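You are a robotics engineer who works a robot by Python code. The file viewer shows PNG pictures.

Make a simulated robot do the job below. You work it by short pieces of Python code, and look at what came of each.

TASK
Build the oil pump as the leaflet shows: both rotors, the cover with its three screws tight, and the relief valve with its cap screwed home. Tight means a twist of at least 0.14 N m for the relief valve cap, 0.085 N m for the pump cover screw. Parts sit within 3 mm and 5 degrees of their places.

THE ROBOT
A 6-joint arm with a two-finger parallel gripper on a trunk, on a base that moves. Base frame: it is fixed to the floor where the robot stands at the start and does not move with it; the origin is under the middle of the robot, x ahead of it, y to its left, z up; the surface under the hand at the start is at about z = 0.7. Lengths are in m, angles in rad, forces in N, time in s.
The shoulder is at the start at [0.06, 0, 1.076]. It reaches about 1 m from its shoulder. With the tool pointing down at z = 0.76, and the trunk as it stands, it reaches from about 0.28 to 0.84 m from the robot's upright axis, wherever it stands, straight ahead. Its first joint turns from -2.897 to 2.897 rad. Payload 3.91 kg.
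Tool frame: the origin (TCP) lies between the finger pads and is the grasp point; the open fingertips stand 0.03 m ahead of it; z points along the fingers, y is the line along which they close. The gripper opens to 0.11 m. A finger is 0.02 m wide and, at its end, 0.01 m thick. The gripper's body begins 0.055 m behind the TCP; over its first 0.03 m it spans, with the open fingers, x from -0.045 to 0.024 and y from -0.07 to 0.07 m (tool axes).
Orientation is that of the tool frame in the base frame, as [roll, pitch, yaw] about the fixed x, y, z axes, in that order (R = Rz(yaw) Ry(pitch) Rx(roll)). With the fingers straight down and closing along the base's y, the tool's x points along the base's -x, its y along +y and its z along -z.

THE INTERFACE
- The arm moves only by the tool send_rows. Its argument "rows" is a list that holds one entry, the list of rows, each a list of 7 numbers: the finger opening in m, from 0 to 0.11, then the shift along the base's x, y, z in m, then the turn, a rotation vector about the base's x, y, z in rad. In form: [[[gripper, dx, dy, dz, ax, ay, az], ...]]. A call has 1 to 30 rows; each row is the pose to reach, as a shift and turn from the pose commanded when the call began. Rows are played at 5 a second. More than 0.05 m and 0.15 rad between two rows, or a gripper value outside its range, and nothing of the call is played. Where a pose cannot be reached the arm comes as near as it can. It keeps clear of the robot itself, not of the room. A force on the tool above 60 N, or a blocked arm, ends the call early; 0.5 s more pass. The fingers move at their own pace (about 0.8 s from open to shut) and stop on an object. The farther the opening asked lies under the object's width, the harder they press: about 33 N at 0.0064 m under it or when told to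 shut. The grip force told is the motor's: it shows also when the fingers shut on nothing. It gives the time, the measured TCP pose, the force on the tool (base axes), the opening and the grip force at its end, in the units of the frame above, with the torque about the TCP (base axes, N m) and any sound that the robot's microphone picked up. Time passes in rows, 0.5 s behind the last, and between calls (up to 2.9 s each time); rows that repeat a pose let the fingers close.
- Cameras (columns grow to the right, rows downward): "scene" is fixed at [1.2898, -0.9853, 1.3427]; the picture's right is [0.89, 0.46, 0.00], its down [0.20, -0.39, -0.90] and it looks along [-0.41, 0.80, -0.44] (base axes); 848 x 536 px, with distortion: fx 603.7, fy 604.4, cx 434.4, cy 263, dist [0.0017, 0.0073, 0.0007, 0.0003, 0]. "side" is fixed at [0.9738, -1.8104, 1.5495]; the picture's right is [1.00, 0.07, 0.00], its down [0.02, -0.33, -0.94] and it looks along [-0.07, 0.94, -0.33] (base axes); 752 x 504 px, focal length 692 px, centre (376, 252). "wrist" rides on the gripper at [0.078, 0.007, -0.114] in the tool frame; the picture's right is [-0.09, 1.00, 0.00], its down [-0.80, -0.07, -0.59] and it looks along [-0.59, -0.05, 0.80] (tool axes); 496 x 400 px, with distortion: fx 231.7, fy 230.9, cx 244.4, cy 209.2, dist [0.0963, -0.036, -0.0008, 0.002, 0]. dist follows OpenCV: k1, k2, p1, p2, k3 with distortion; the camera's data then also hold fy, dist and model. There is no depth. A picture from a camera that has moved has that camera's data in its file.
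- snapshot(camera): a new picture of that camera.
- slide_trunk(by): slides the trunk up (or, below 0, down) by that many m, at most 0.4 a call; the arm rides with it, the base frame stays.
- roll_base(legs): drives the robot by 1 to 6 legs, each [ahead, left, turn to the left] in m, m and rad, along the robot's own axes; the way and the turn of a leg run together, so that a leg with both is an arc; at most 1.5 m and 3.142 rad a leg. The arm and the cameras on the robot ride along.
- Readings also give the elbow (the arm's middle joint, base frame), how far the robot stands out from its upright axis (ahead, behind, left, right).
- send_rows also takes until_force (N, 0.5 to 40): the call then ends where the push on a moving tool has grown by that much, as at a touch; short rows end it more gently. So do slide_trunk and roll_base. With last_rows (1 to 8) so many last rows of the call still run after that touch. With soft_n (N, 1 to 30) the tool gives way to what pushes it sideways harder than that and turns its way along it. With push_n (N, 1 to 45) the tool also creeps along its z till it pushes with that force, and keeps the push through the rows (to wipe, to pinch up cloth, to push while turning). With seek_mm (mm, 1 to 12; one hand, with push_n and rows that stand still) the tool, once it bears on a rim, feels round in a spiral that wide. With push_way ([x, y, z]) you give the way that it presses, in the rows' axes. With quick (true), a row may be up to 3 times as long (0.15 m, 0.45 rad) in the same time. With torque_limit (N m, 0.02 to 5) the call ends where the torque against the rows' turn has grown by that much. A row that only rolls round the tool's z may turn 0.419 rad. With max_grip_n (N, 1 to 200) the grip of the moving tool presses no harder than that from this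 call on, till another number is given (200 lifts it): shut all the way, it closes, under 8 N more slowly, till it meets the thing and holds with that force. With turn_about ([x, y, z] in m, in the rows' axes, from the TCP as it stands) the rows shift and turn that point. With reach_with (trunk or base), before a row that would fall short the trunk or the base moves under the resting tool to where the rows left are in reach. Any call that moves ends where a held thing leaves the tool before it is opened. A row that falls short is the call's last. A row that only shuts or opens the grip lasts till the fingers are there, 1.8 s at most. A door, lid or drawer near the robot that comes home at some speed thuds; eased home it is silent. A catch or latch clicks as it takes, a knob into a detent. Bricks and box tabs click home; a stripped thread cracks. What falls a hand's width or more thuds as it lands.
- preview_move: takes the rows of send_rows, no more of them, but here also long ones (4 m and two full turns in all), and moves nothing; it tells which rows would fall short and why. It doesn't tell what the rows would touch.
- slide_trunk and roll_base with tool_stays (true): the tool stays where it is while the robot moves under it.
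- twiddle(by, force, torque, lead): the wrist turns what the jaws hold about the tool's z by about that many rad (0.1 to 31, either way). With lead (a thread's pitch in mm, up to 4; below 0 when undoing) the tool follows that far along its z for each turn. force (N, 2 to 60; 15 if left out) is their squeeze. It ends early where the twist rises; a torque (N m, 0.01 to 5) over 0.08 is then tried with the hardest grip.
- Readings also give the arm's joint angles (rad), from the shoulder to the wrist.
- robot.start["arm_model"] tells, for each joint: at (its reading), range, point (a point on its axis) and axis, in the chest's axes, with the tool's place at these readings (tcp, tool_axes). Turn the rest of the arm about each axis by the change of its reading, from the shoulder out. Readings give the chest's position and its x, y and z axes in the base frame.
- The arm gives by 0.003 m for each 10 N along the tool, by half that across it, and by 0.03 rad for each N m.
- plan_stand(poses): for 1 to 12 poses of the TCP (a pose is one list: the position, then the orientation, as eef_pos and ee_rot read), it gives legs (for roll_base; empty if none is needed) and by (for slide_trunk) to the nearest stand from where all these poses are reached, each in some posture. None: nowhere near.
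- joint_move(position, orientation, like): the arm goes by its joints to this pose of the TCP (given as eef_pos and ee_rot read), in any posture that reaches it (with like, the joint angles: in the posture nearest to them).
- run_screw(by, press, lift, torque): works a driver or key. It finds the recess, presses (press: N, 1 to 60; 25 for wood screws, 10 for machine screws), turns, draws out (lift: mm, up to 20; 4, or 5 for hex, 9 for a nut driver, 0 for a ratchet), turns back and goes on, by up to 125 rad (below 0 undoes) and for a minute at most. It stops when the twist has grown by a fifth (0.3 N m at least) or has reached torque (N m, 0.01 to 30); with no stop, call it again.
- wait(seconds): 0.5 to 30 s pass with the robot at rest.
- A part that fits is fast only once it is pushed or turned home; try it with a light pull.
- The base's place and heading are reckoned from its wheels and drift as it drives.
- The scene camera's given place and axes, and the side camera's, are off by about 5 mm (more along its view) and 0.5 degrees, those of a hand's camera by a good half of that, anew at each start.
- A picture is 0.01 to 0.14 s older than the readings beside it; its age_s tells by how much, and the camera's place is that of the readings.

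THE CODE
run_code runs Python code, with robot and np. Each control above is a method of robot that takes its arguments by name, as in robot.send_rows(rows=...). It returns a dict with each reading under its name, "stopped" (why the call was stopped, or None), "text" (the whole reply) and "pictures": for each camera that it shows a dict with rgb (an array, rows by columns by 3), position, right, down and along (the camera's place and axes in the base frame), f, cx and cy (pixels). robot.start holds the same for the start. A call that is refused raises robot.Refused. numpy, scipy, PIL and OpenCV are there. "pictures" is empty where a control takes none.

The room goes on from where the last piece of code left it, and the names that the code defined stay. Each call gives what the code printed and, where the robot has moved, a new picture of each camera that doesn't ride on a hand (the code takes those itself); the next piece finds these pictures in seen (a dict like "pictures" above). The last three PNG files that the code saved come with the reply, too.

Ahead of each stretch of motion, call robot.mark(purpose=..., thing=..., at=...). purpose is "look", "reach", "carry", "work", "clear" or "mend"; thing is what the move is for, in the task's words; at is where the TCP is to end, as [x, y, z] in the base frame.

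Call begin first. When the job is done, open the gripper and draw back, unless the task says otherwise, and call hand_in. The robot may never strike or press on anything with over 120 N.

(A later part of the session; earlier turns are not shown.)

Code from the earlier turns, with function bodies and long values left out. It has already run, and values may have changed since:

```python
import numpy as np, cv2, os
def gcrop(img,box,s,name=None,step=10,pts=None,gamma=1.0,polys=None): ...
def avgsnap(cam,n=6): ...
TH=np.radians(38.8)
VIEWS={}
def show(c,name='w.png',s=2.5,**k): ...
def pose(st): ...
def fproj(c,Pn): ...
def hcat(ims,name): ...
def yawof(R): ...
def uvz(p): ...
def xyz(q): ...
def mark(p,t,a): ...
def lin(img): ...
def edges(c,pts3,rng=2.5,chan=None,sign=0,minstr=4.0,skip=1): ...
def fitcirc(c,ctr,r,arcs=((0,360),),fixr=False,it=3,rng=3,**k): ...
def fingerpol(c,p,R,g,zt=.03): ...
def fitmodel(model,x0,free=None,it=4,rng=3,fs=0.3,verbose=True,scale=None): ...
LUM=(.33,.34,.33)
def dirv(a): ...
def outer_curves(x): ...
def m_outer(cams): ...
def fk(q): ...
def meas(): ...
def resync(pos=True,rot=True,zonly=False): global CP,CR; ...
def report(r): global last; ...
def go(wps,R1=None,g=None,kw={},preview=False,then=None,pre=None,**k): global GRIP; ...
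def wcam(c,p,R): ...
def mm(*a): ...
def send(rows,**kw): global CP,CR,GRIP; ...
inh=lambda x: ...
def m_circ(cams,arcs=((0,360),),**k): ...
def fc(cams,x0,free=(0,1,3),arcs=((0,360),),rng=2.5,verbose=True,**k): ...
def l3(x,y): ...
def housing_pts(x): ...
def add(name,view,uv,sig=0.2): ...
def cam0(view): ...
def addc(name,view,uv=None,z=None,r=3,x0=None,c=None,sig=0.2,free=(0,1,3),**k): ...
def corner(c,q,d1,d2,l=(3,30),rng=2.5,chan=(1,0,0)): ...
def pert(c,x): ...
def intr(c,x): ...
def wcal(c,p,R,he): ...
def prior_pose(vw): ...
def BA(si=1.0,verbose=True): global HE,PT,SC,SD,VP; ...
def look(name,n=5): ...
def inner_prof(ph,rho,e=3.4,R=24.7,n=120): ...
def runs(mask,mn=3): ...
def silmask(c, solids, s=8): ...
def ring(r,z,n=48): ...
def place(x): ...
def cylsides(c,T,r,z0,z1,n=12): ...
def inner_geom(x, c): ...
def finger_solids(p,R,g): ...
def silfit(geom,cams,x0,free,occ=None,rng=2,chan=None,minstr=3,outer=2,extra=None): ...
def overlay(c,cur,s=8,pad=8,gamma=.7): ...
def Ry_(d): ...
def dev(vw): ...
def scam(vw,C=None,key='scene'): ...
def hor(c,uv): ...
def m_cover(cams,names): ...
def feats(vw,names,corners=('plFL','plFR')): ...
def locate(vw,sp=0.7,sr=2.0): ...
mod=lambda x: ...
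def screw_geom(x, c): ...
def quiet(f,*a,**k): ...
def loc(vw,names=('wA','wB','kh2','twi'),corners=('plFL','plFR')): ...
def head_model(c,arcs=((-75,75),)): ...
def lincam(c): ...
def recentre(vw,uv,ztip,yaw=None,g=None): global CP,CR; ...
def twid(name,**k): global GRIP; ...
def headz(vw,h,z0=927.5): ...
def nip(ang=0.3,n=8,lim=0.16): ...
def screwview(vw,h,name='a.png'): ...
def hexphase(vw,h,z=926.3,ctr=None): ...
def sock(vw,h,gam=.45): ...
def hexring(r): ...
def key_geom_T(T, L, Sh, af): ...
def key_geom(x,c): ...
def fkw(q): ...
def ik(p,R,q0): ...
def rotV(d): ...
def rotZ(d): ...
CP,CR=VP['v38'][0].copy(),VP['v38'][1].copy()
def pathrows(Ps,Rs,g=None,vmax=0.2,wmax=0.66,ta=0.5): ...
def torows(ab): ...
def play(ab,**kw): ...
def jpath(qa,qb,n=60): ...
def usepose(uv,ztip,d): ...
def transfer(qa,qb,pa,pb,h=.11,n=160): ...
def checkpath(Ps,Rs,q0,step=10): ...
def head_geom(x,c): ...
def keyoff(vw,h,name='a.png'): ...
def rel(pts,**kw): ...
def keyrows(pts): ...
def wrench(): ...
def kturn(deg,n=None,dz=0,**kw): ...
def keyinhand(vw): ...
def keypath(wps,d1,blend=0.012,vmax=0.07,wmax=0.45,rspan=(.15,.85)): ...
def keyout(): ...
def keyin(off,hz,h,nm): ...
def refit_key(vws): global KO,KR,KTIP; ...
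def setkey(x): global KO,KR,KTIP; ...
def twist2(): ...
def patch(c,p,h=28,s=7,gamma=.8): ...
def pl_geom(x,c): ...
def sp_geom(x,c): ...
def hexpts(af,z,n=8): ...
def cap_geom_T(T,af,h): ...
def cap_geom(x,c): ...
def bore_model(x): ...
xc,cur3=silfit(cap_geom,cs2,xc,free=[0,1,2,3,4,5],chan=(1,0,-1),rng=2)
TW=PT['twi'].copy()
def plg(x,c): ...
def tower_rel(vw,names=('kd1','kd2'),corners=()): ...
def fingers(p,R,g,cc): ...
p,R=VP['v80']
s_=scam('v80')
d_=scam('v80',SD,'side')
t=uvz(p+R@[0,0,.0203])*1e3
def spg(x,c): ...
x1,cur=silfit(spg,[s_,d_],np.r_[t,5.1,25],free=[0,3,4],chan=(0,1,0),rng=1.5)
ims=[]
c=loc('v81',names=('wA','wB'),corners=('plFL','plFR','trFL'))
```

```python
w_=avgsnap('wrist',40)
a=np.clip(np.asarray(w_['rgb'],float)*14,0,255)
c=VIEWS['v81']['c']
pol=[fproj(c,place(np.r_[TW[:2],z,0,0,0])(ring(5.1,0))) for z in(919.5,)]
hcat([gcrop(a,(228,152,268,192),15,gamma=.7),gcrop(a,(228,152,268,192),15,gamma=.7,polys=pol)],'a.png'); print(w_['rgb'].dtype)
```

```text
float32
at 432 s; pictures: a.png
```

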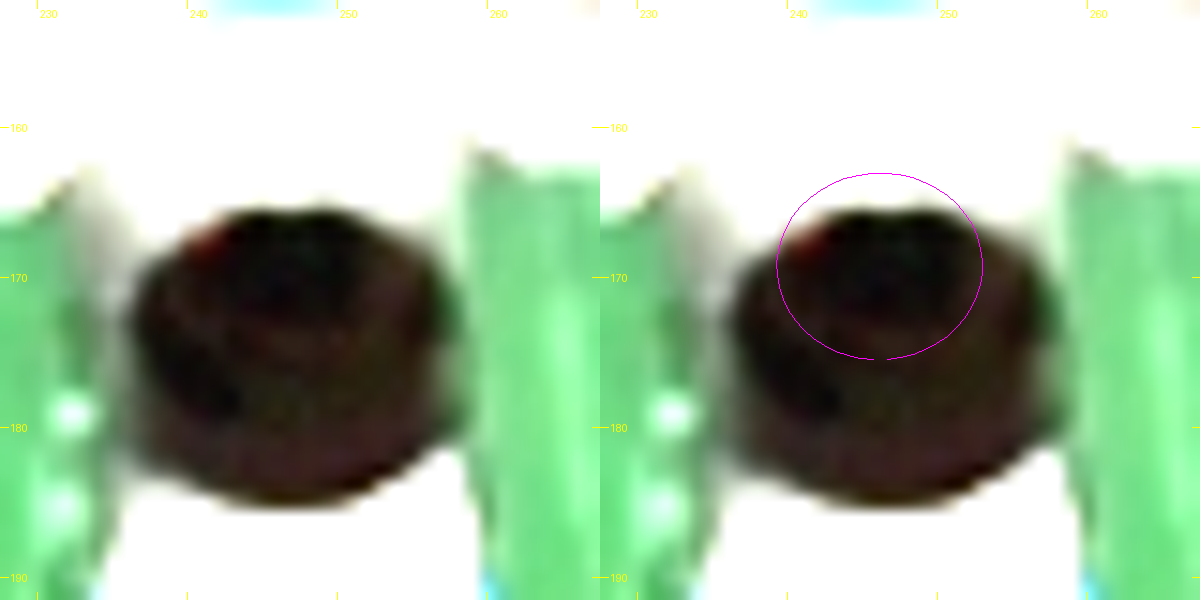

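```python
CG=mm(xc[0],xc[1],913.0)
mark('reach','relief valve cap',CG)
wps=[CP+mm(0,0,22),mm(556,-930,984),mm(xc[0],xc[1],962),CG]
kw=dict(R1=Ry_(60),g=0.040,vmax=.18,wmax=.68,blend=.03,rspan=(.04,.85),gspan=(.1,.7))
go(wps,preview=True,**kw)
r=go(wps,**kw)
v=look('v83'); show(v['w'],'a.png',gamma=.8)
c=loc('v83',names=(),corners=('trBR','trFR'))
xc2,cur=silfit(cap_geom,[c],xc,free=[0,1,3],chan=(1,0,-1),rng=2); overlay(c,cur,10).save('b.png')
```

```text
14 every row is in reach
t 435.5 uvz [  586.4 -1157.4   912.6] meas-cmd [-0.1 -0.1 -0.4] yaw 60.31 tilt [-0.16  0.2 ] F [-1.2 -0.6  0.9] T [0.028 0.003 0.   ] g 0.039 0.1 q [0.805, 1.065, 0.0, 0.979, 0.0, 1.1, -1.866] | stop: None ["joints allow a turn about the tool's z of: [4.887, -1.047]"]
cost 1.3 v83 true-cmd [ 0.16 -0.4  -0.43] [0.11 0.08 0.24]
TCP [  586.68 -1157.63   912.57] tips [  586.64 -1157.58   882.57] tilt [-0.08  0.11]
fit [  586.71 -1157.64   892.65    32.59    22.97    12.77] n 75 med 0.259 sd [0.07 0.09 0.79]
at 435 s; pictures: scene, side, a.png, b.png
```

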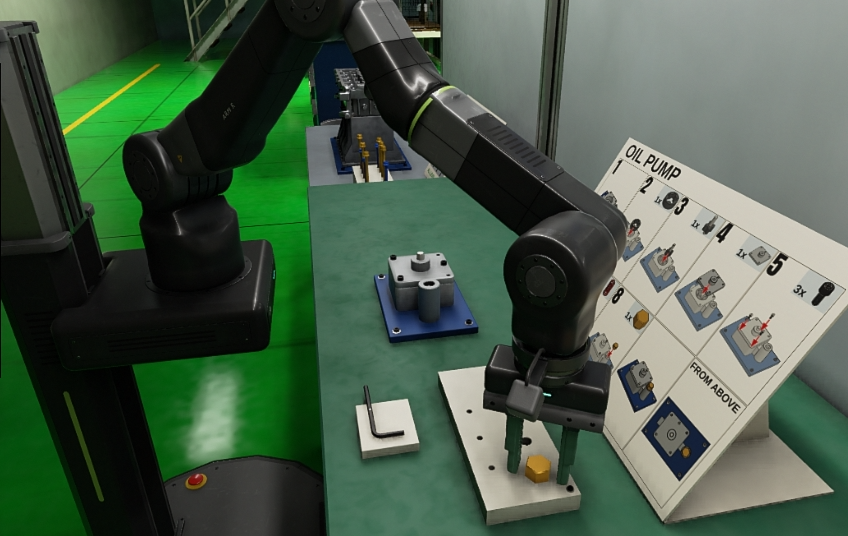

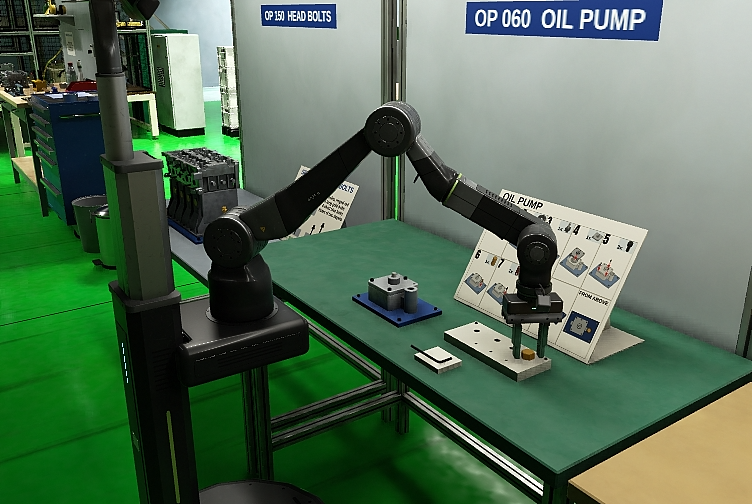

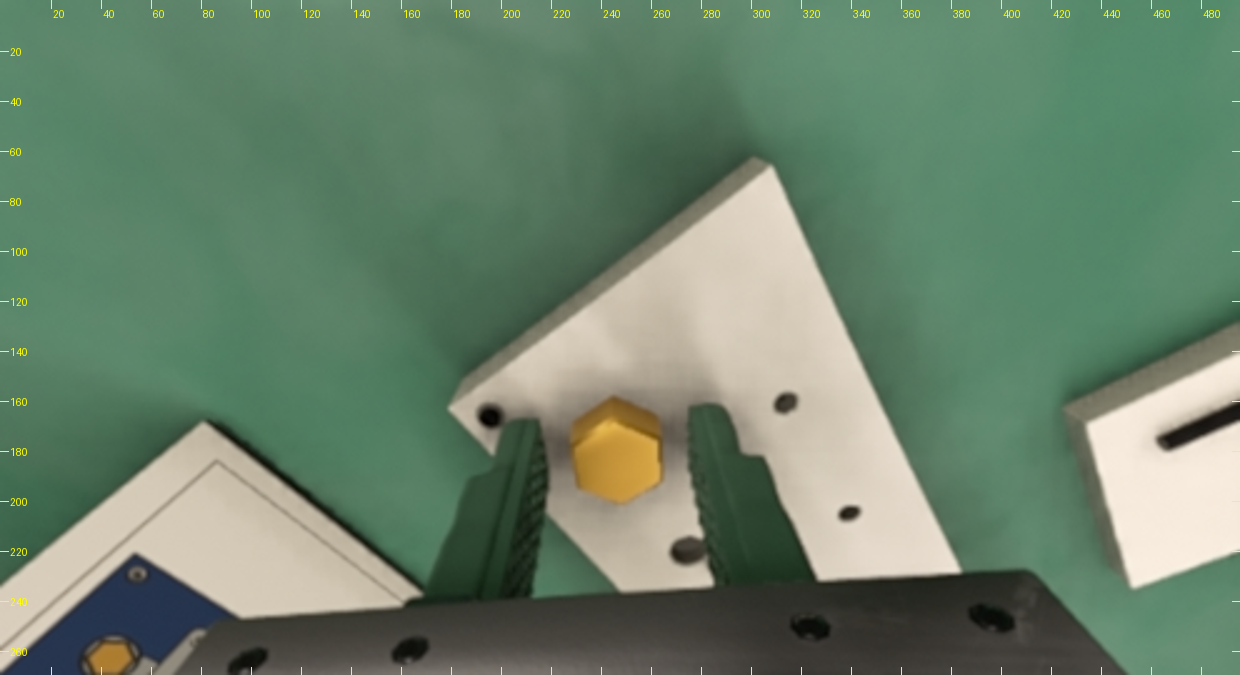

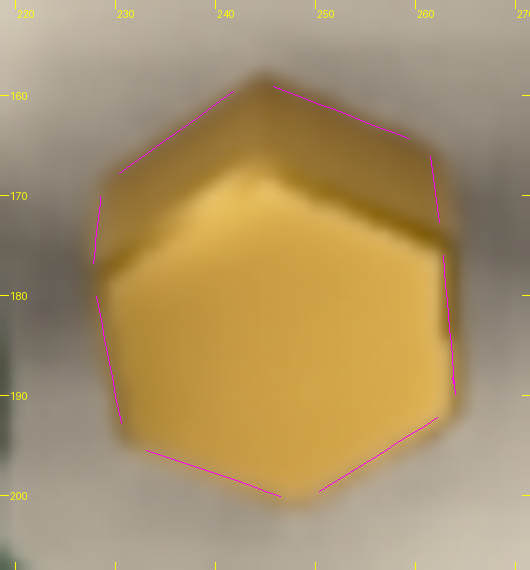

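```python
r=send([[0.0,0,0,0,0,0,0]])
if 0.019<r['grip_width']<0.0255:
    mark('carry','relief valve cap',mm(TW[0],TW[1],970))
    wps=[CP+mm(0,0,52),mm(560,-960,995),mm(TW[0],TW[1],994),mm(TW[0],TW[1],982)]
    r=go(wps,R1=Ry_(135),vmax=.17,wmax=.68,blend=.03,rspan=(.07,.93))
    v=look('v84'); show(v['w'],'a.png',gamma=.8)
    hcat([gcrop(v['s']['rgb'],(400,240,460,300),11,gamma=.7),gcrop(v['d']['rgb'],(388,255,432,299),15,gamma=.7)],'b.png')
```

```text
t 436.2 uvz [  586.5 -1157.1   912.4] meas-cmd [ 0.   0.1 -0.6] yaw 60.31 tilt [-0.25  0.26] F [-0.9  0.6  0.2] T [0.041 0.019 0.04 ] g 0.0264 33.4 q [0.803, 1.066, 0.0, 0.977, 0.0, 1.101, -1.866] | stop: None ['mean force: [-0.18, -0.16, 0.19]', "joints allow a turn about the tool's z of: [4.887, -1.047]"]
at 436 s; pictures: scene, side
```

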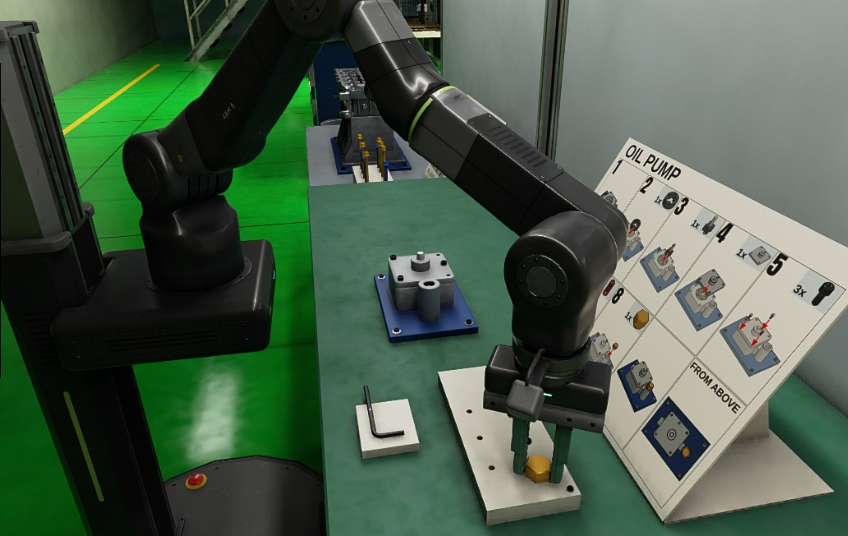

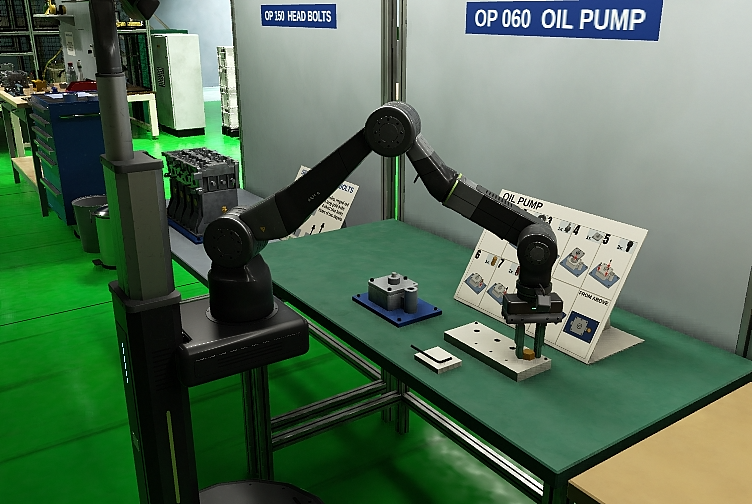

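```python
v=look('v84')
hcat([gcrop(VIEWS[k]['w']['rgb'],(206,145,286,215),8,gamma=.6) for k in('v83','v84')],'a.png')
hcat([gcrop(VIEWS[k]['s']['rgb'],(500,435,580,495),8,gamma=.6) for k in('v83','v84')],'b.png')
```

```text
at 436 s; pictures: a.png, b.png
```

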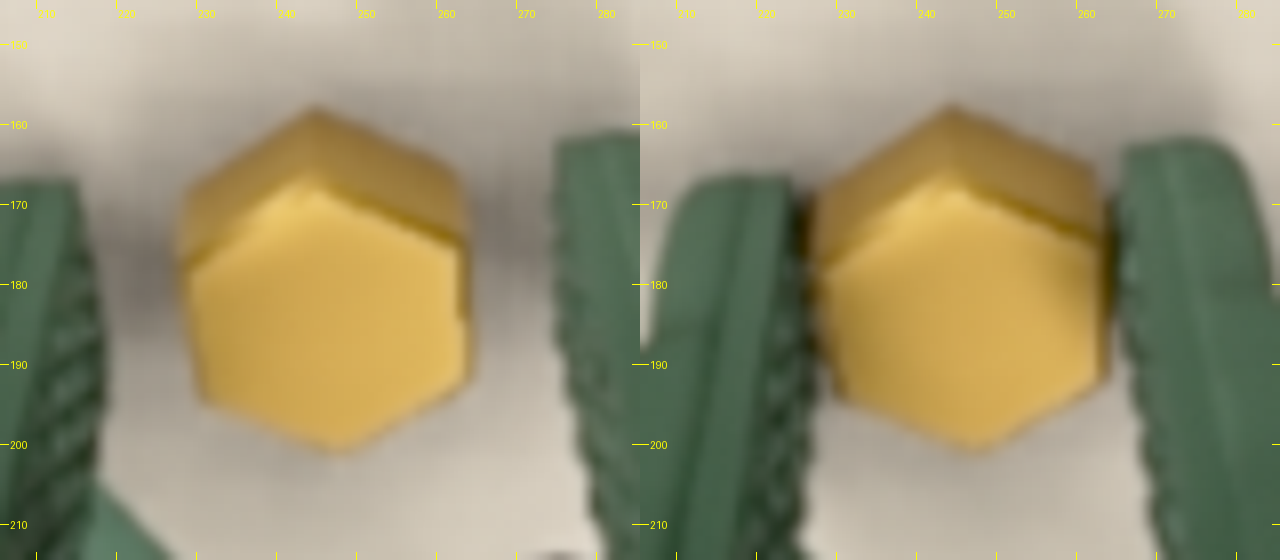

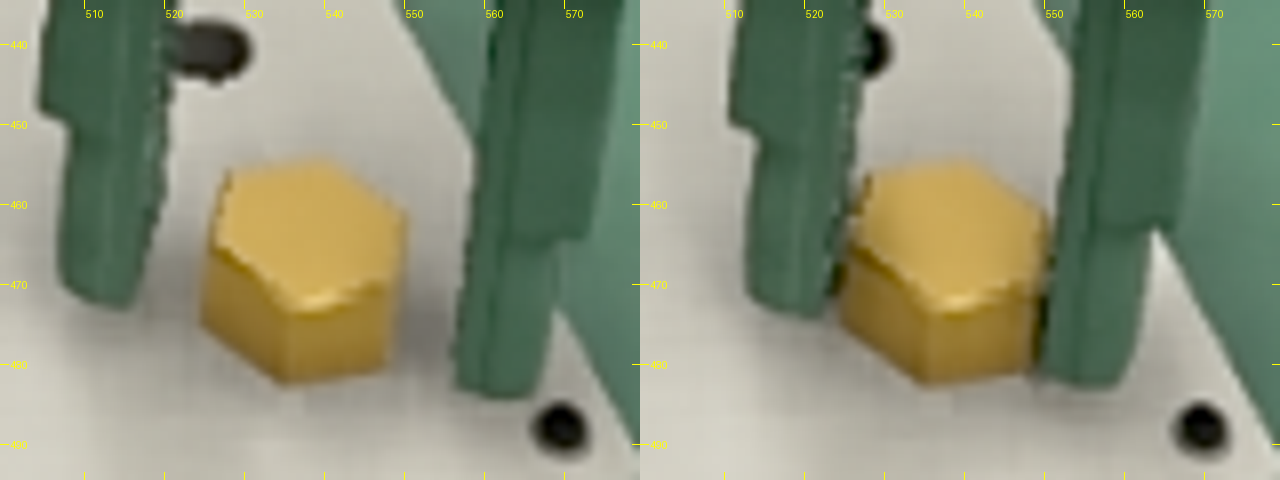

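```python
mark('carry','relief valve cap',mm(TW[0],TW[1],970))
wps=[CP+mm(0,0,52),mm(560,-960,995),mm(TW[0],TW[1],994),mm(TW[0],TW[1],982)]
r=go(wps,R1=Ry_(135),vmax=.15,wmax=.68,blend=.03,rspan=(.07,.93))
v=look('v85'); show(v['w'],'a.png',gamma=.8)
hcat([gcrop(v['s']['rgb'],(400,240,460,300),11,gamma=.7),gcrop(v['d']['rgb'],(388,255,432,299),15,gamma=.7)],'b.png')
```

```text
t 440.6 uvz [ 538.7 -822.4  980.8] meas-cmd [ 0.3 -0.5 -1.2] yaw 135.17 tilt [-0.19 -0.12] F [-1.3  0.1  0.2] T [-0.002  0.014  0.02 ] g 0.0264 32.7 q [0.3, 0.515, 0.0, 1.834, -0.003, 0.794, -2.665] | stop: None ["joints allow a turn about the tool's z of: [5.585, -0.349]"]
at 441 s; pictures: scene, side, a.png, b.png
```

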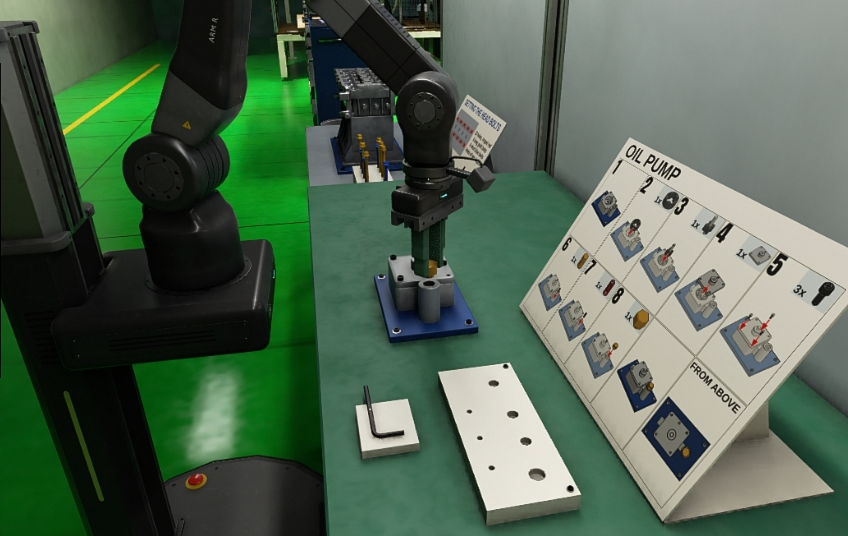

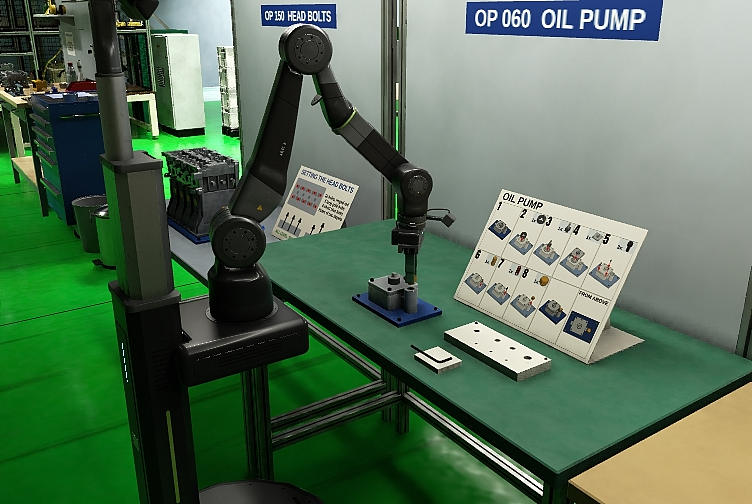

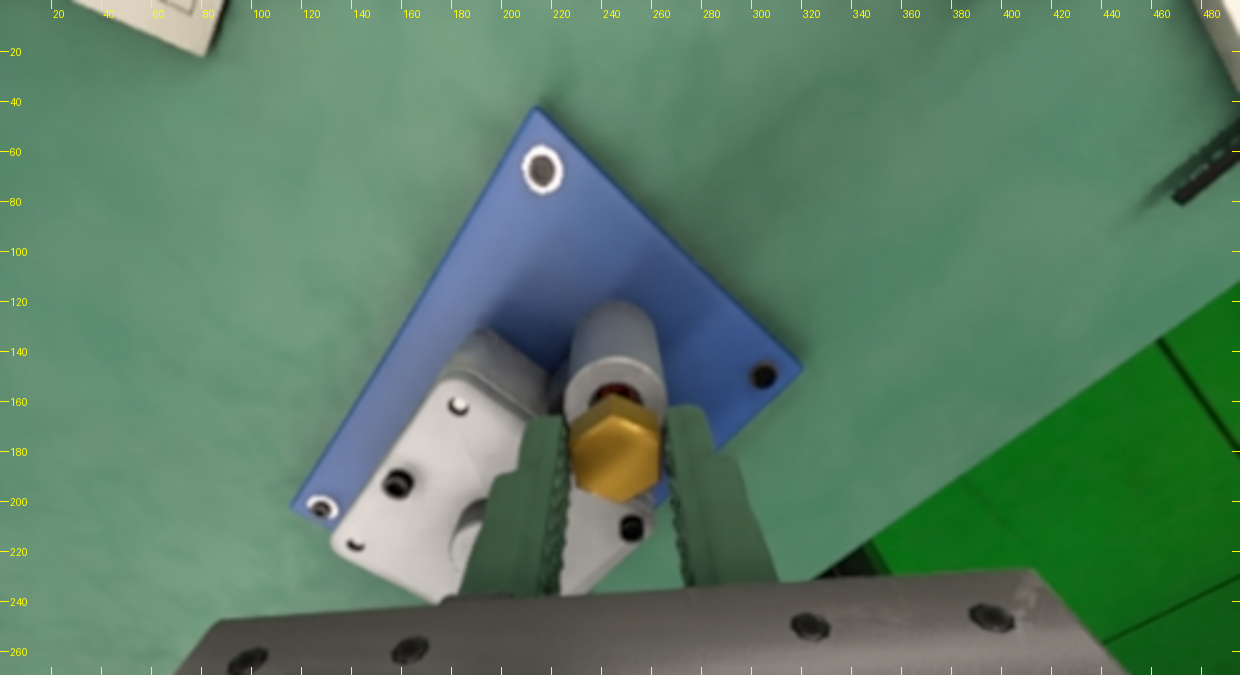

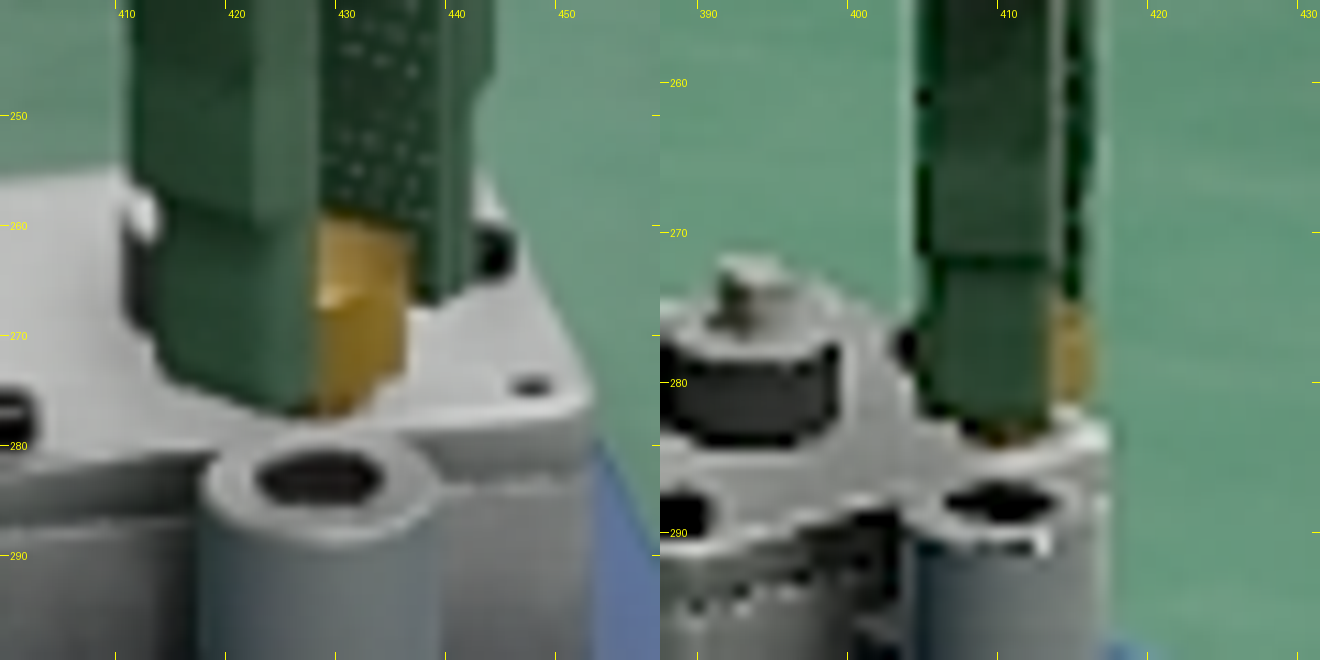

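```python
c=loc('v85',names=('kd2',),corners=('plFR',))
p,R=VP['v85']; s_=scam('v85'); d_=scam('v85',SD,'side')
xt=fc(c,[*TW,16],free=(0,1,3),arcs=((-45-85,-45+85),),chan=LUM)
xi=fc(c,[*TW,8.4],free=(0,1),arcs=((-45-65,-45+65),),chan=LUM)
t=uvz(p+R@[0,0,.01992])*1e3
x2,cur=silfit(cap_geom,[c],np.r_[t,30+75,23,12.8],free=[0,1,3],chan=(1,0,-1),rng=2)
ims=[]
for cc,s in((c,10),(s_,16),(d_,20)):
    T=place(np.r_[x2[:4],0,0])
    cur=[(cc,q,0) for q in cap_geom(x2,cc)[1]]+[(cc,place(np.r_[TW,0,0,0])(ring(rr,0)),0) for rr in(8.4,16)]+[(cc,T(ring(8,-12.8-8)),0)]
    ims.append(overlay(cc,cur,s,pad=3,gamma=.55))
hcat(ims,'a.png')
hcat([gcrop(VIEWS[k]['w']['rgb'],(216,140,276,210),10,gamma=.6) for k in('v84','v85')],'b.png')
```

```text
cost 4.2 v85 true-cmd [-0.34  0.8  -0.5 ] [-0.02  0.09  0.14]
TCP [ 538.07 -821.14  981.5 ] tips [ 538.02 -821.15  951.5 ] tilt [-0.09 -0.02]
fit [ 538.71 -821.77  929.45   16.14] n 34 med 0.054 sd [0.14 0.12 0.14]
fit [ 538.59 -821.72  929.45    8.4 ] n 26 med 0.089 sd [0.08 0.09]
fit [ 538.66 -821.24  961.58  107.08   23.     12.8 ] n 80 med 0.372 sd [0.08 0.08 0.67]
at 441 s; pictures: a.png, b.png
```

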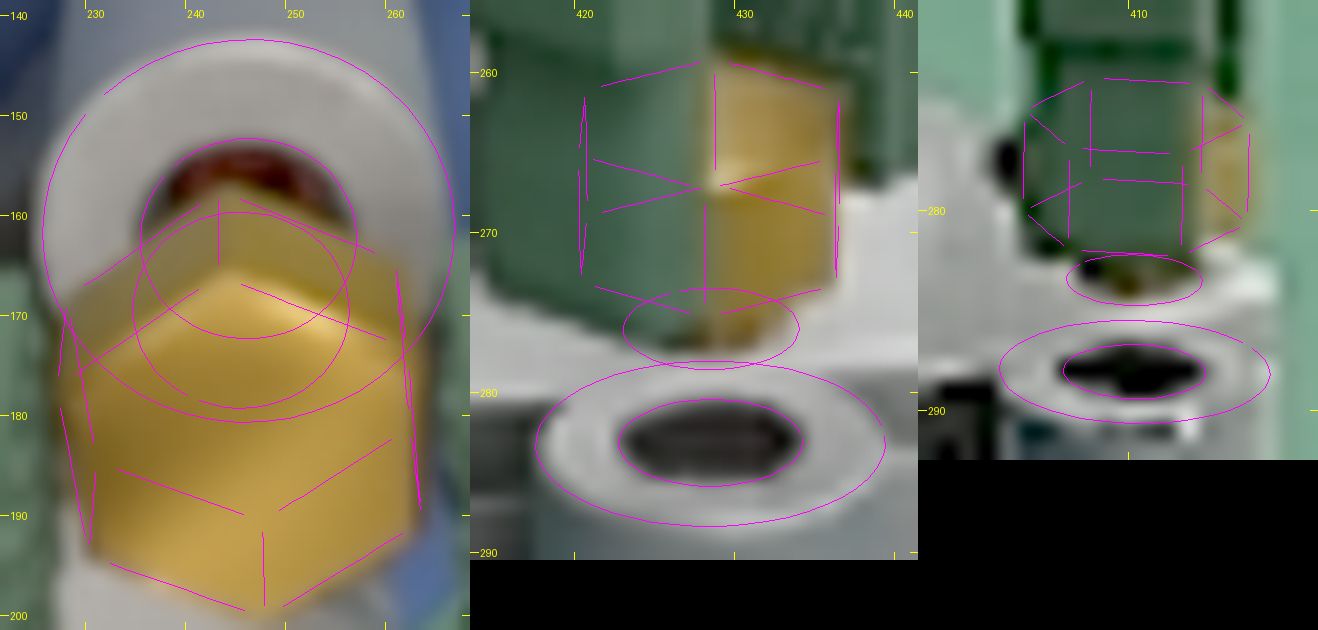

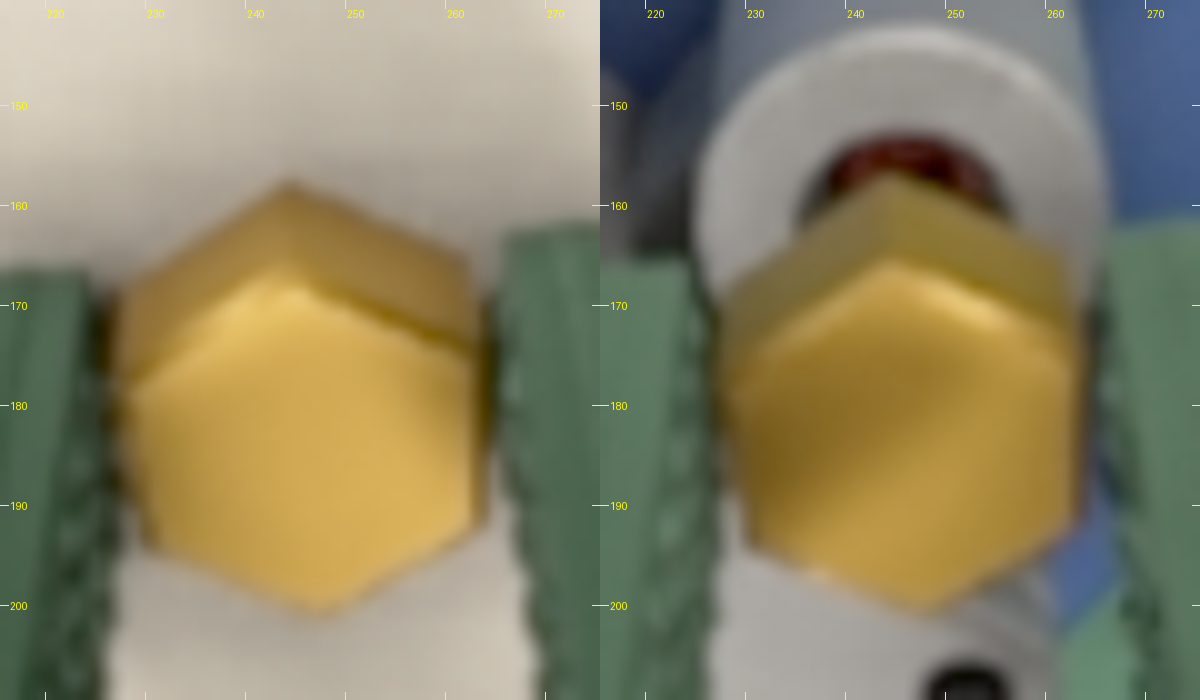

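```python
zs=[-2,-5,-8,-10,-11.3,-12.4,-13.4,-14.4,-15.4,-16.4,-17.4]
r=send([[0.0,*map(float,mm(0,0,z)),0,0,0] for z in zs],until_force=3)
def capmeas(vw,names=('kd2',),corners=('plFR',),yaw=None,z=None):
    c=loc(vw,names=names,corners=corners); p,R=VP[vw]; s_=scam(vw); d_=scam(vw,SD,'side')
    y=np.degrees(yawof(R)-TH)
    t=uvz(p+R@[0,0,.0203])*1e3
    x2,cur=silfit(cap_geom,[c],np.r_[t[:2],z or t[2],yaw if yaw is not None else y-29,23.5,12.8],free=[0,1,3],chan=(1,0,-1),rng=2)
    ims=[]
    for cc,s in((c,10),(s_,16),(d_,20)):
        cur=[(cc,q,0) for q in cap_geom(x2,cc)[1]]+[(cc,place(np.r_[TW,0,0,0])(ring(rr,0)),0) for rr in(16,)]
        ims.append(overlay(cc,cur,s,pad=4,gamma=.55))
    hcat(ims,'a.png'); return x2
v=look('v86'); x2=capmeas('v86')
```

```text
t 443.1 uvz [ 539.9 -822.   967. ] meas-cmd [ 1.5 -0.1  2.4] yaw 135.16 tilt [-0.22  0.02] F [ 1.   0.8 -1.5] T [ 0.025 -0.033 -0.02 ] g 0.0264 32.6 q [0.302, 0.545, 0.0, 1.843, -0.003, 0.756, -2.667] | stop: stopped in row 10: the force on the tool changed by as much as was asked; the commanded pose now lies on the row's line, as far along as the tool got ["joints allow a turn about the tool's z of: [5.585, -0.349]", "stopped in row 10: the force on the tool changed by as much as was asked; the commanded pose now lies on the row's line, as far along as the tool got"]
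cost 2.2 v86 true-cmd [-0.73  0.51  0.47] [0.01 0.02 0.02]
TCP [ 539.19 -821.51  967.47] tips [ 539.06 -821.49  937.47] tilt [-0.24  0.03]
fit [ 539.5  -821.38  947.17  103.35   23.5    12.8 ] n 80 med 0.342 sd [0.07 0.09 0.75]
at 443 s; pictures: scene, side, a.png
```

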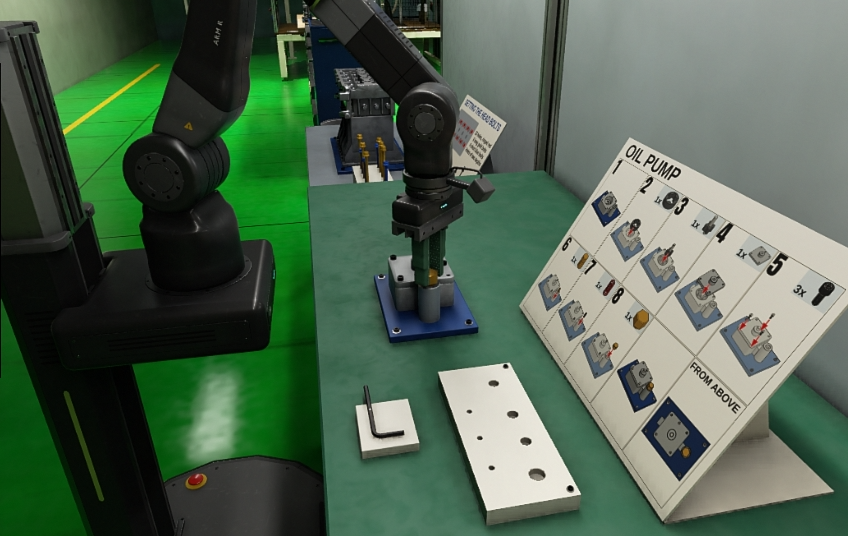

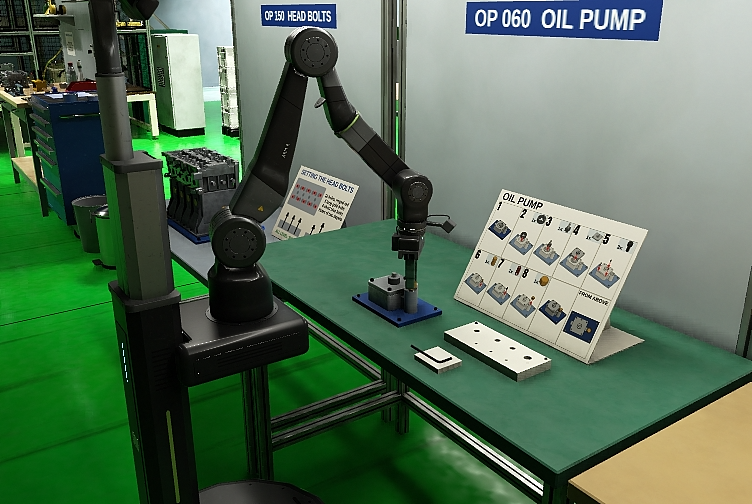

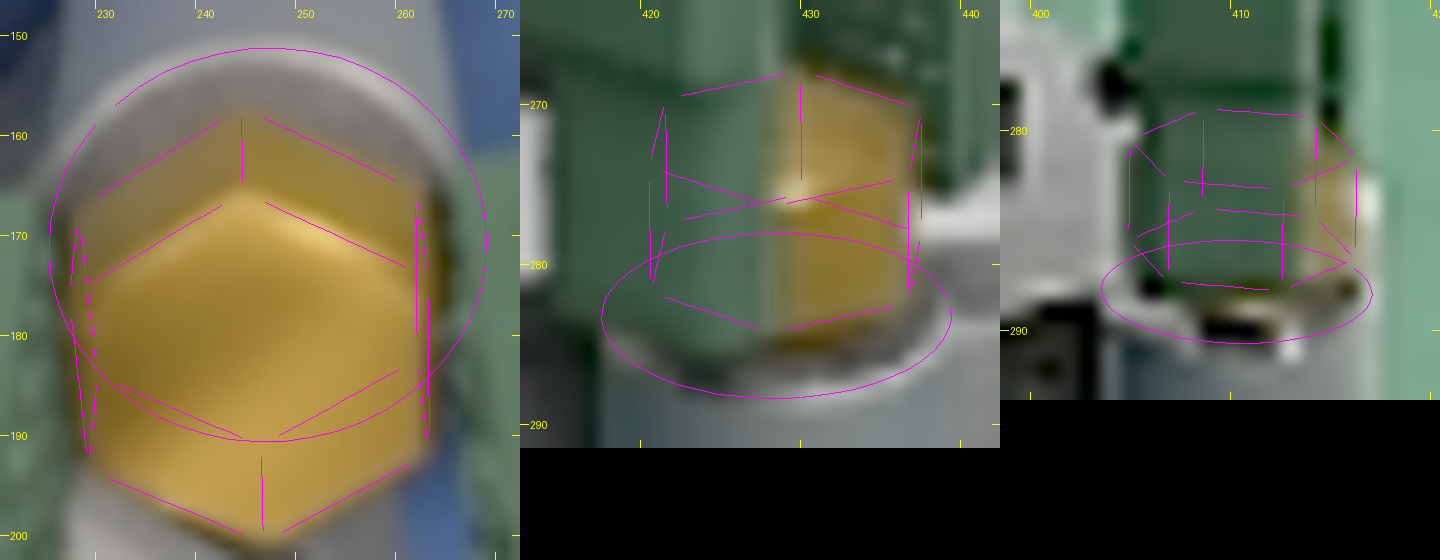

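```python
mark('work','relief valve cap',mm(TW[0],TW[1],962.5))
def rollrows(a,g=0.0,step=.36,ramp=(.12,.24)):
    """pure roll; a>0 is clockwise from above"""
    s=np.sign(a); A=abs(a); rem=A-2*sum(ramp); n=max(1,int(np.ceil(rem/step)))
    inc=list(ramp)+[rem/n]*n+list(ramp[::-1])
    return [[float(g),0.,0.,0.,0.,0.,float(-s*t)] for t in np.cumsum(inc)]
rows=rollrows(5.45); print(len(rows))
r=send(rows,push_n=4,torque_limit=0.25); print(r['text'])
v=look('v87'); show(v['w'],'b.png',gamma=.8); x2=capmeas('v87',names=('kd1','kd2'),corners=('trFL',))
```

```text
18
t 447.3 uvz [ 540.  -822.   965.1] meas-cmd [ 0.1  0.  -1.9] yaw -177.18 tilt [-0.05 -0.1 ] F [0.5 1.  0.9] T [-0.025 -0.031  0.04 ] g 0.0264 33.1 q [0.302, 0.546, 0.0, 1.845, -0.003, 0.749, 2.786] | stop: None ["joints allow a turn about the tool's z of: [0.175, -5.76]"]
time: 447.3
eef_pos: [0.9354, -0.3012, 0.9656]
ee_rot: [3.14, 0.001, 0.726]
ft_force: [-0.2, 1.1, 0.9]
torque: [0.0, -0.04, 0.04]
grip_width: 0.0264
grip_force: 33.1
joint angles: [0.302, 0.546, 0.0, 1.845, -0.003, 0.749, 2.786]
elbow: [0.7154, -0.3169, 1.4694]
joints allow a turn about the tool's z of: [0.175, -5.76]
trunk travel left (down, up): [-0.491, 0.049]
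robot x, y, heading: [0.4973, -0.4189, 0.667]
stands out: [0.517, 0.28, 0.28, 0.28]
chest position: [0.5007, -0.4173, 1.0751]
chest axes: [[0.7851, 0.6194, -0.0008], [-0.6194, 0.7851, 0.0004], [0.0009, 0.0002, 1.0]]
cost 11.3 v87 true-cmd [-1.44 -0.45 -0.97] [ 0.2  -0.05 -0.14]
TCP [ 538.49 -822.47  966.03] tips [ 538.43 -822.44  936.03] tilt [-0.11  0.05]
fit [ 538.84 -822.31  945.73 -208.32   23.5    12.8 ] n 80 med 0.301 sd [0.06 0.09 0.9 ]
at 447 s; pictures: scene, side, b.png, a.png
```

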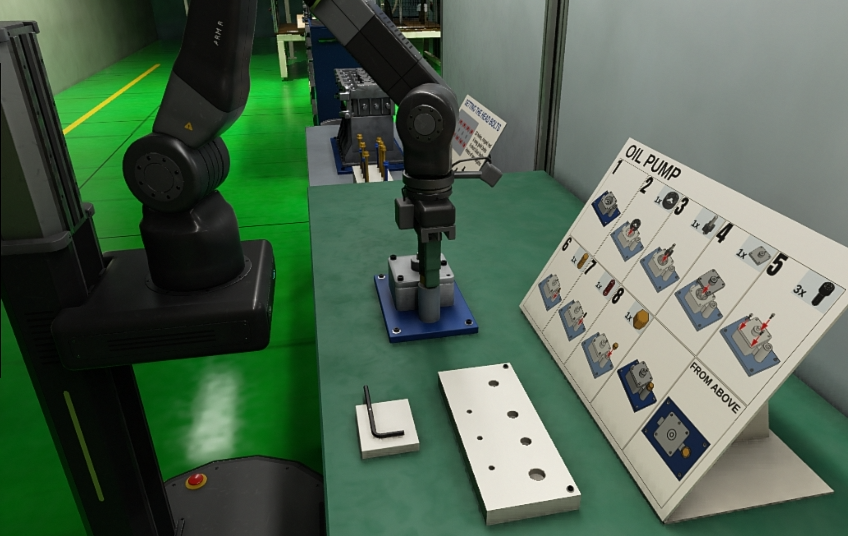

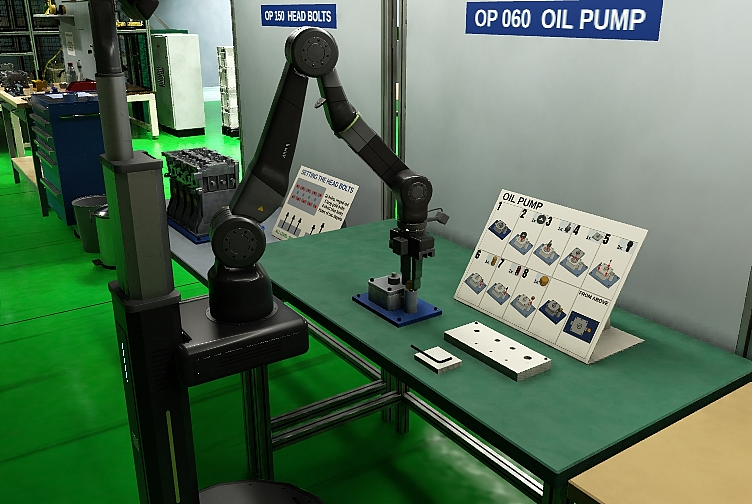

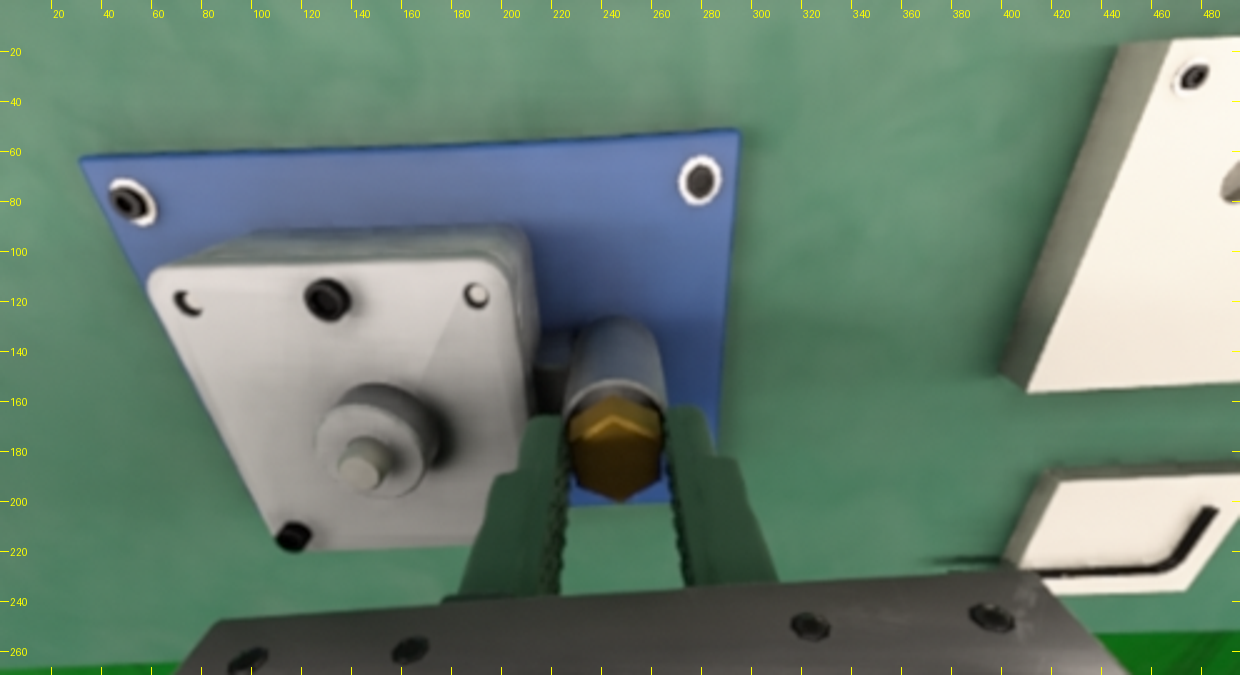

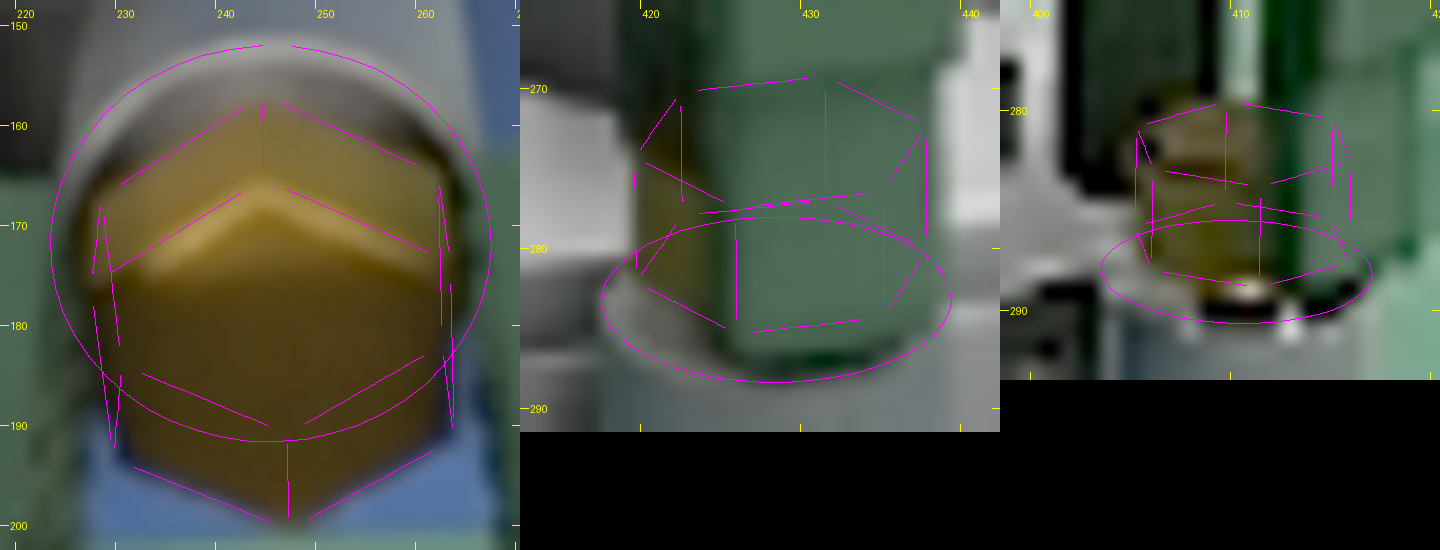

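```python
resync(rot=False,zonly=True)
def regrip(a=5.45):
    rows=[[0.035,0.,0.,0.,0.,0.,0.]]+rollrows(-a,g=0.035,step=.41,ramp=(.15,.3)); rows.append([0.0]+rows[-1][1:])
    return send(rows)
r=regrip()
v=look('v88'); x2=capmeas('v88',yaw=x2[3]%60)
if 0.024<r['grip_width']<0.028 and np.linalg.norm(r['ft_force'])<10:
    r=send(rollrows(5.45,step=.3),push_n=4,torque_limit=0.16); resync(rot=False,zonly=True)
    v=look('v89'); show(v['w'],'b.png',gamma=.8)
```

```text
t 452.4 uvz [ 538.9 -822.4  965. ] meas-cmd [-1.  -0.4 -0.1] yaw 135.13 tilt [0.21 0.02] F [2.5 0.9 0.4] T [ 0.006 -0.056  0.01 ] g 0.0256 33.3 q [0.305, 0.548, 0.0, 1.847, 0.003, 0.744, -2.676] | stop: None ["joints allow a turn about the tool's z of: [5.585, -0.349]"]
cost 5.1 v88 true-cmd [-1.44  0.6   0.09] [ 0.04 -0.28  0.05]
TCP [ 538.48 -821.41  965.23] tips [ 538.51 -821.38  935.23] tilt [0.06 0.06]
fit [ 538.54 -820.66  944.93   32.74   23.5    12.8 ] n 92 med 0.34 sd [0.07 0.09 0.56]
t 456.8 uvz [ 539.3 -822.   963.5] meas-cmd [-0.6 -0.  -1.6] yaw -177.08 tilt [ 0.   -0.01] F [3.3 0.4 4.2] T [-0.013 -0.016  0.05 ] g 0.0255 33.3 q [0.304, 0.552, 0.0, 1.847, 0.0, 0.742, 2.777] | stop: None ["joints allow a turn about the tool's z of: [0.175, -5.76]"]
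at 457 s; pictures: scene, side, a.png, b.png
```

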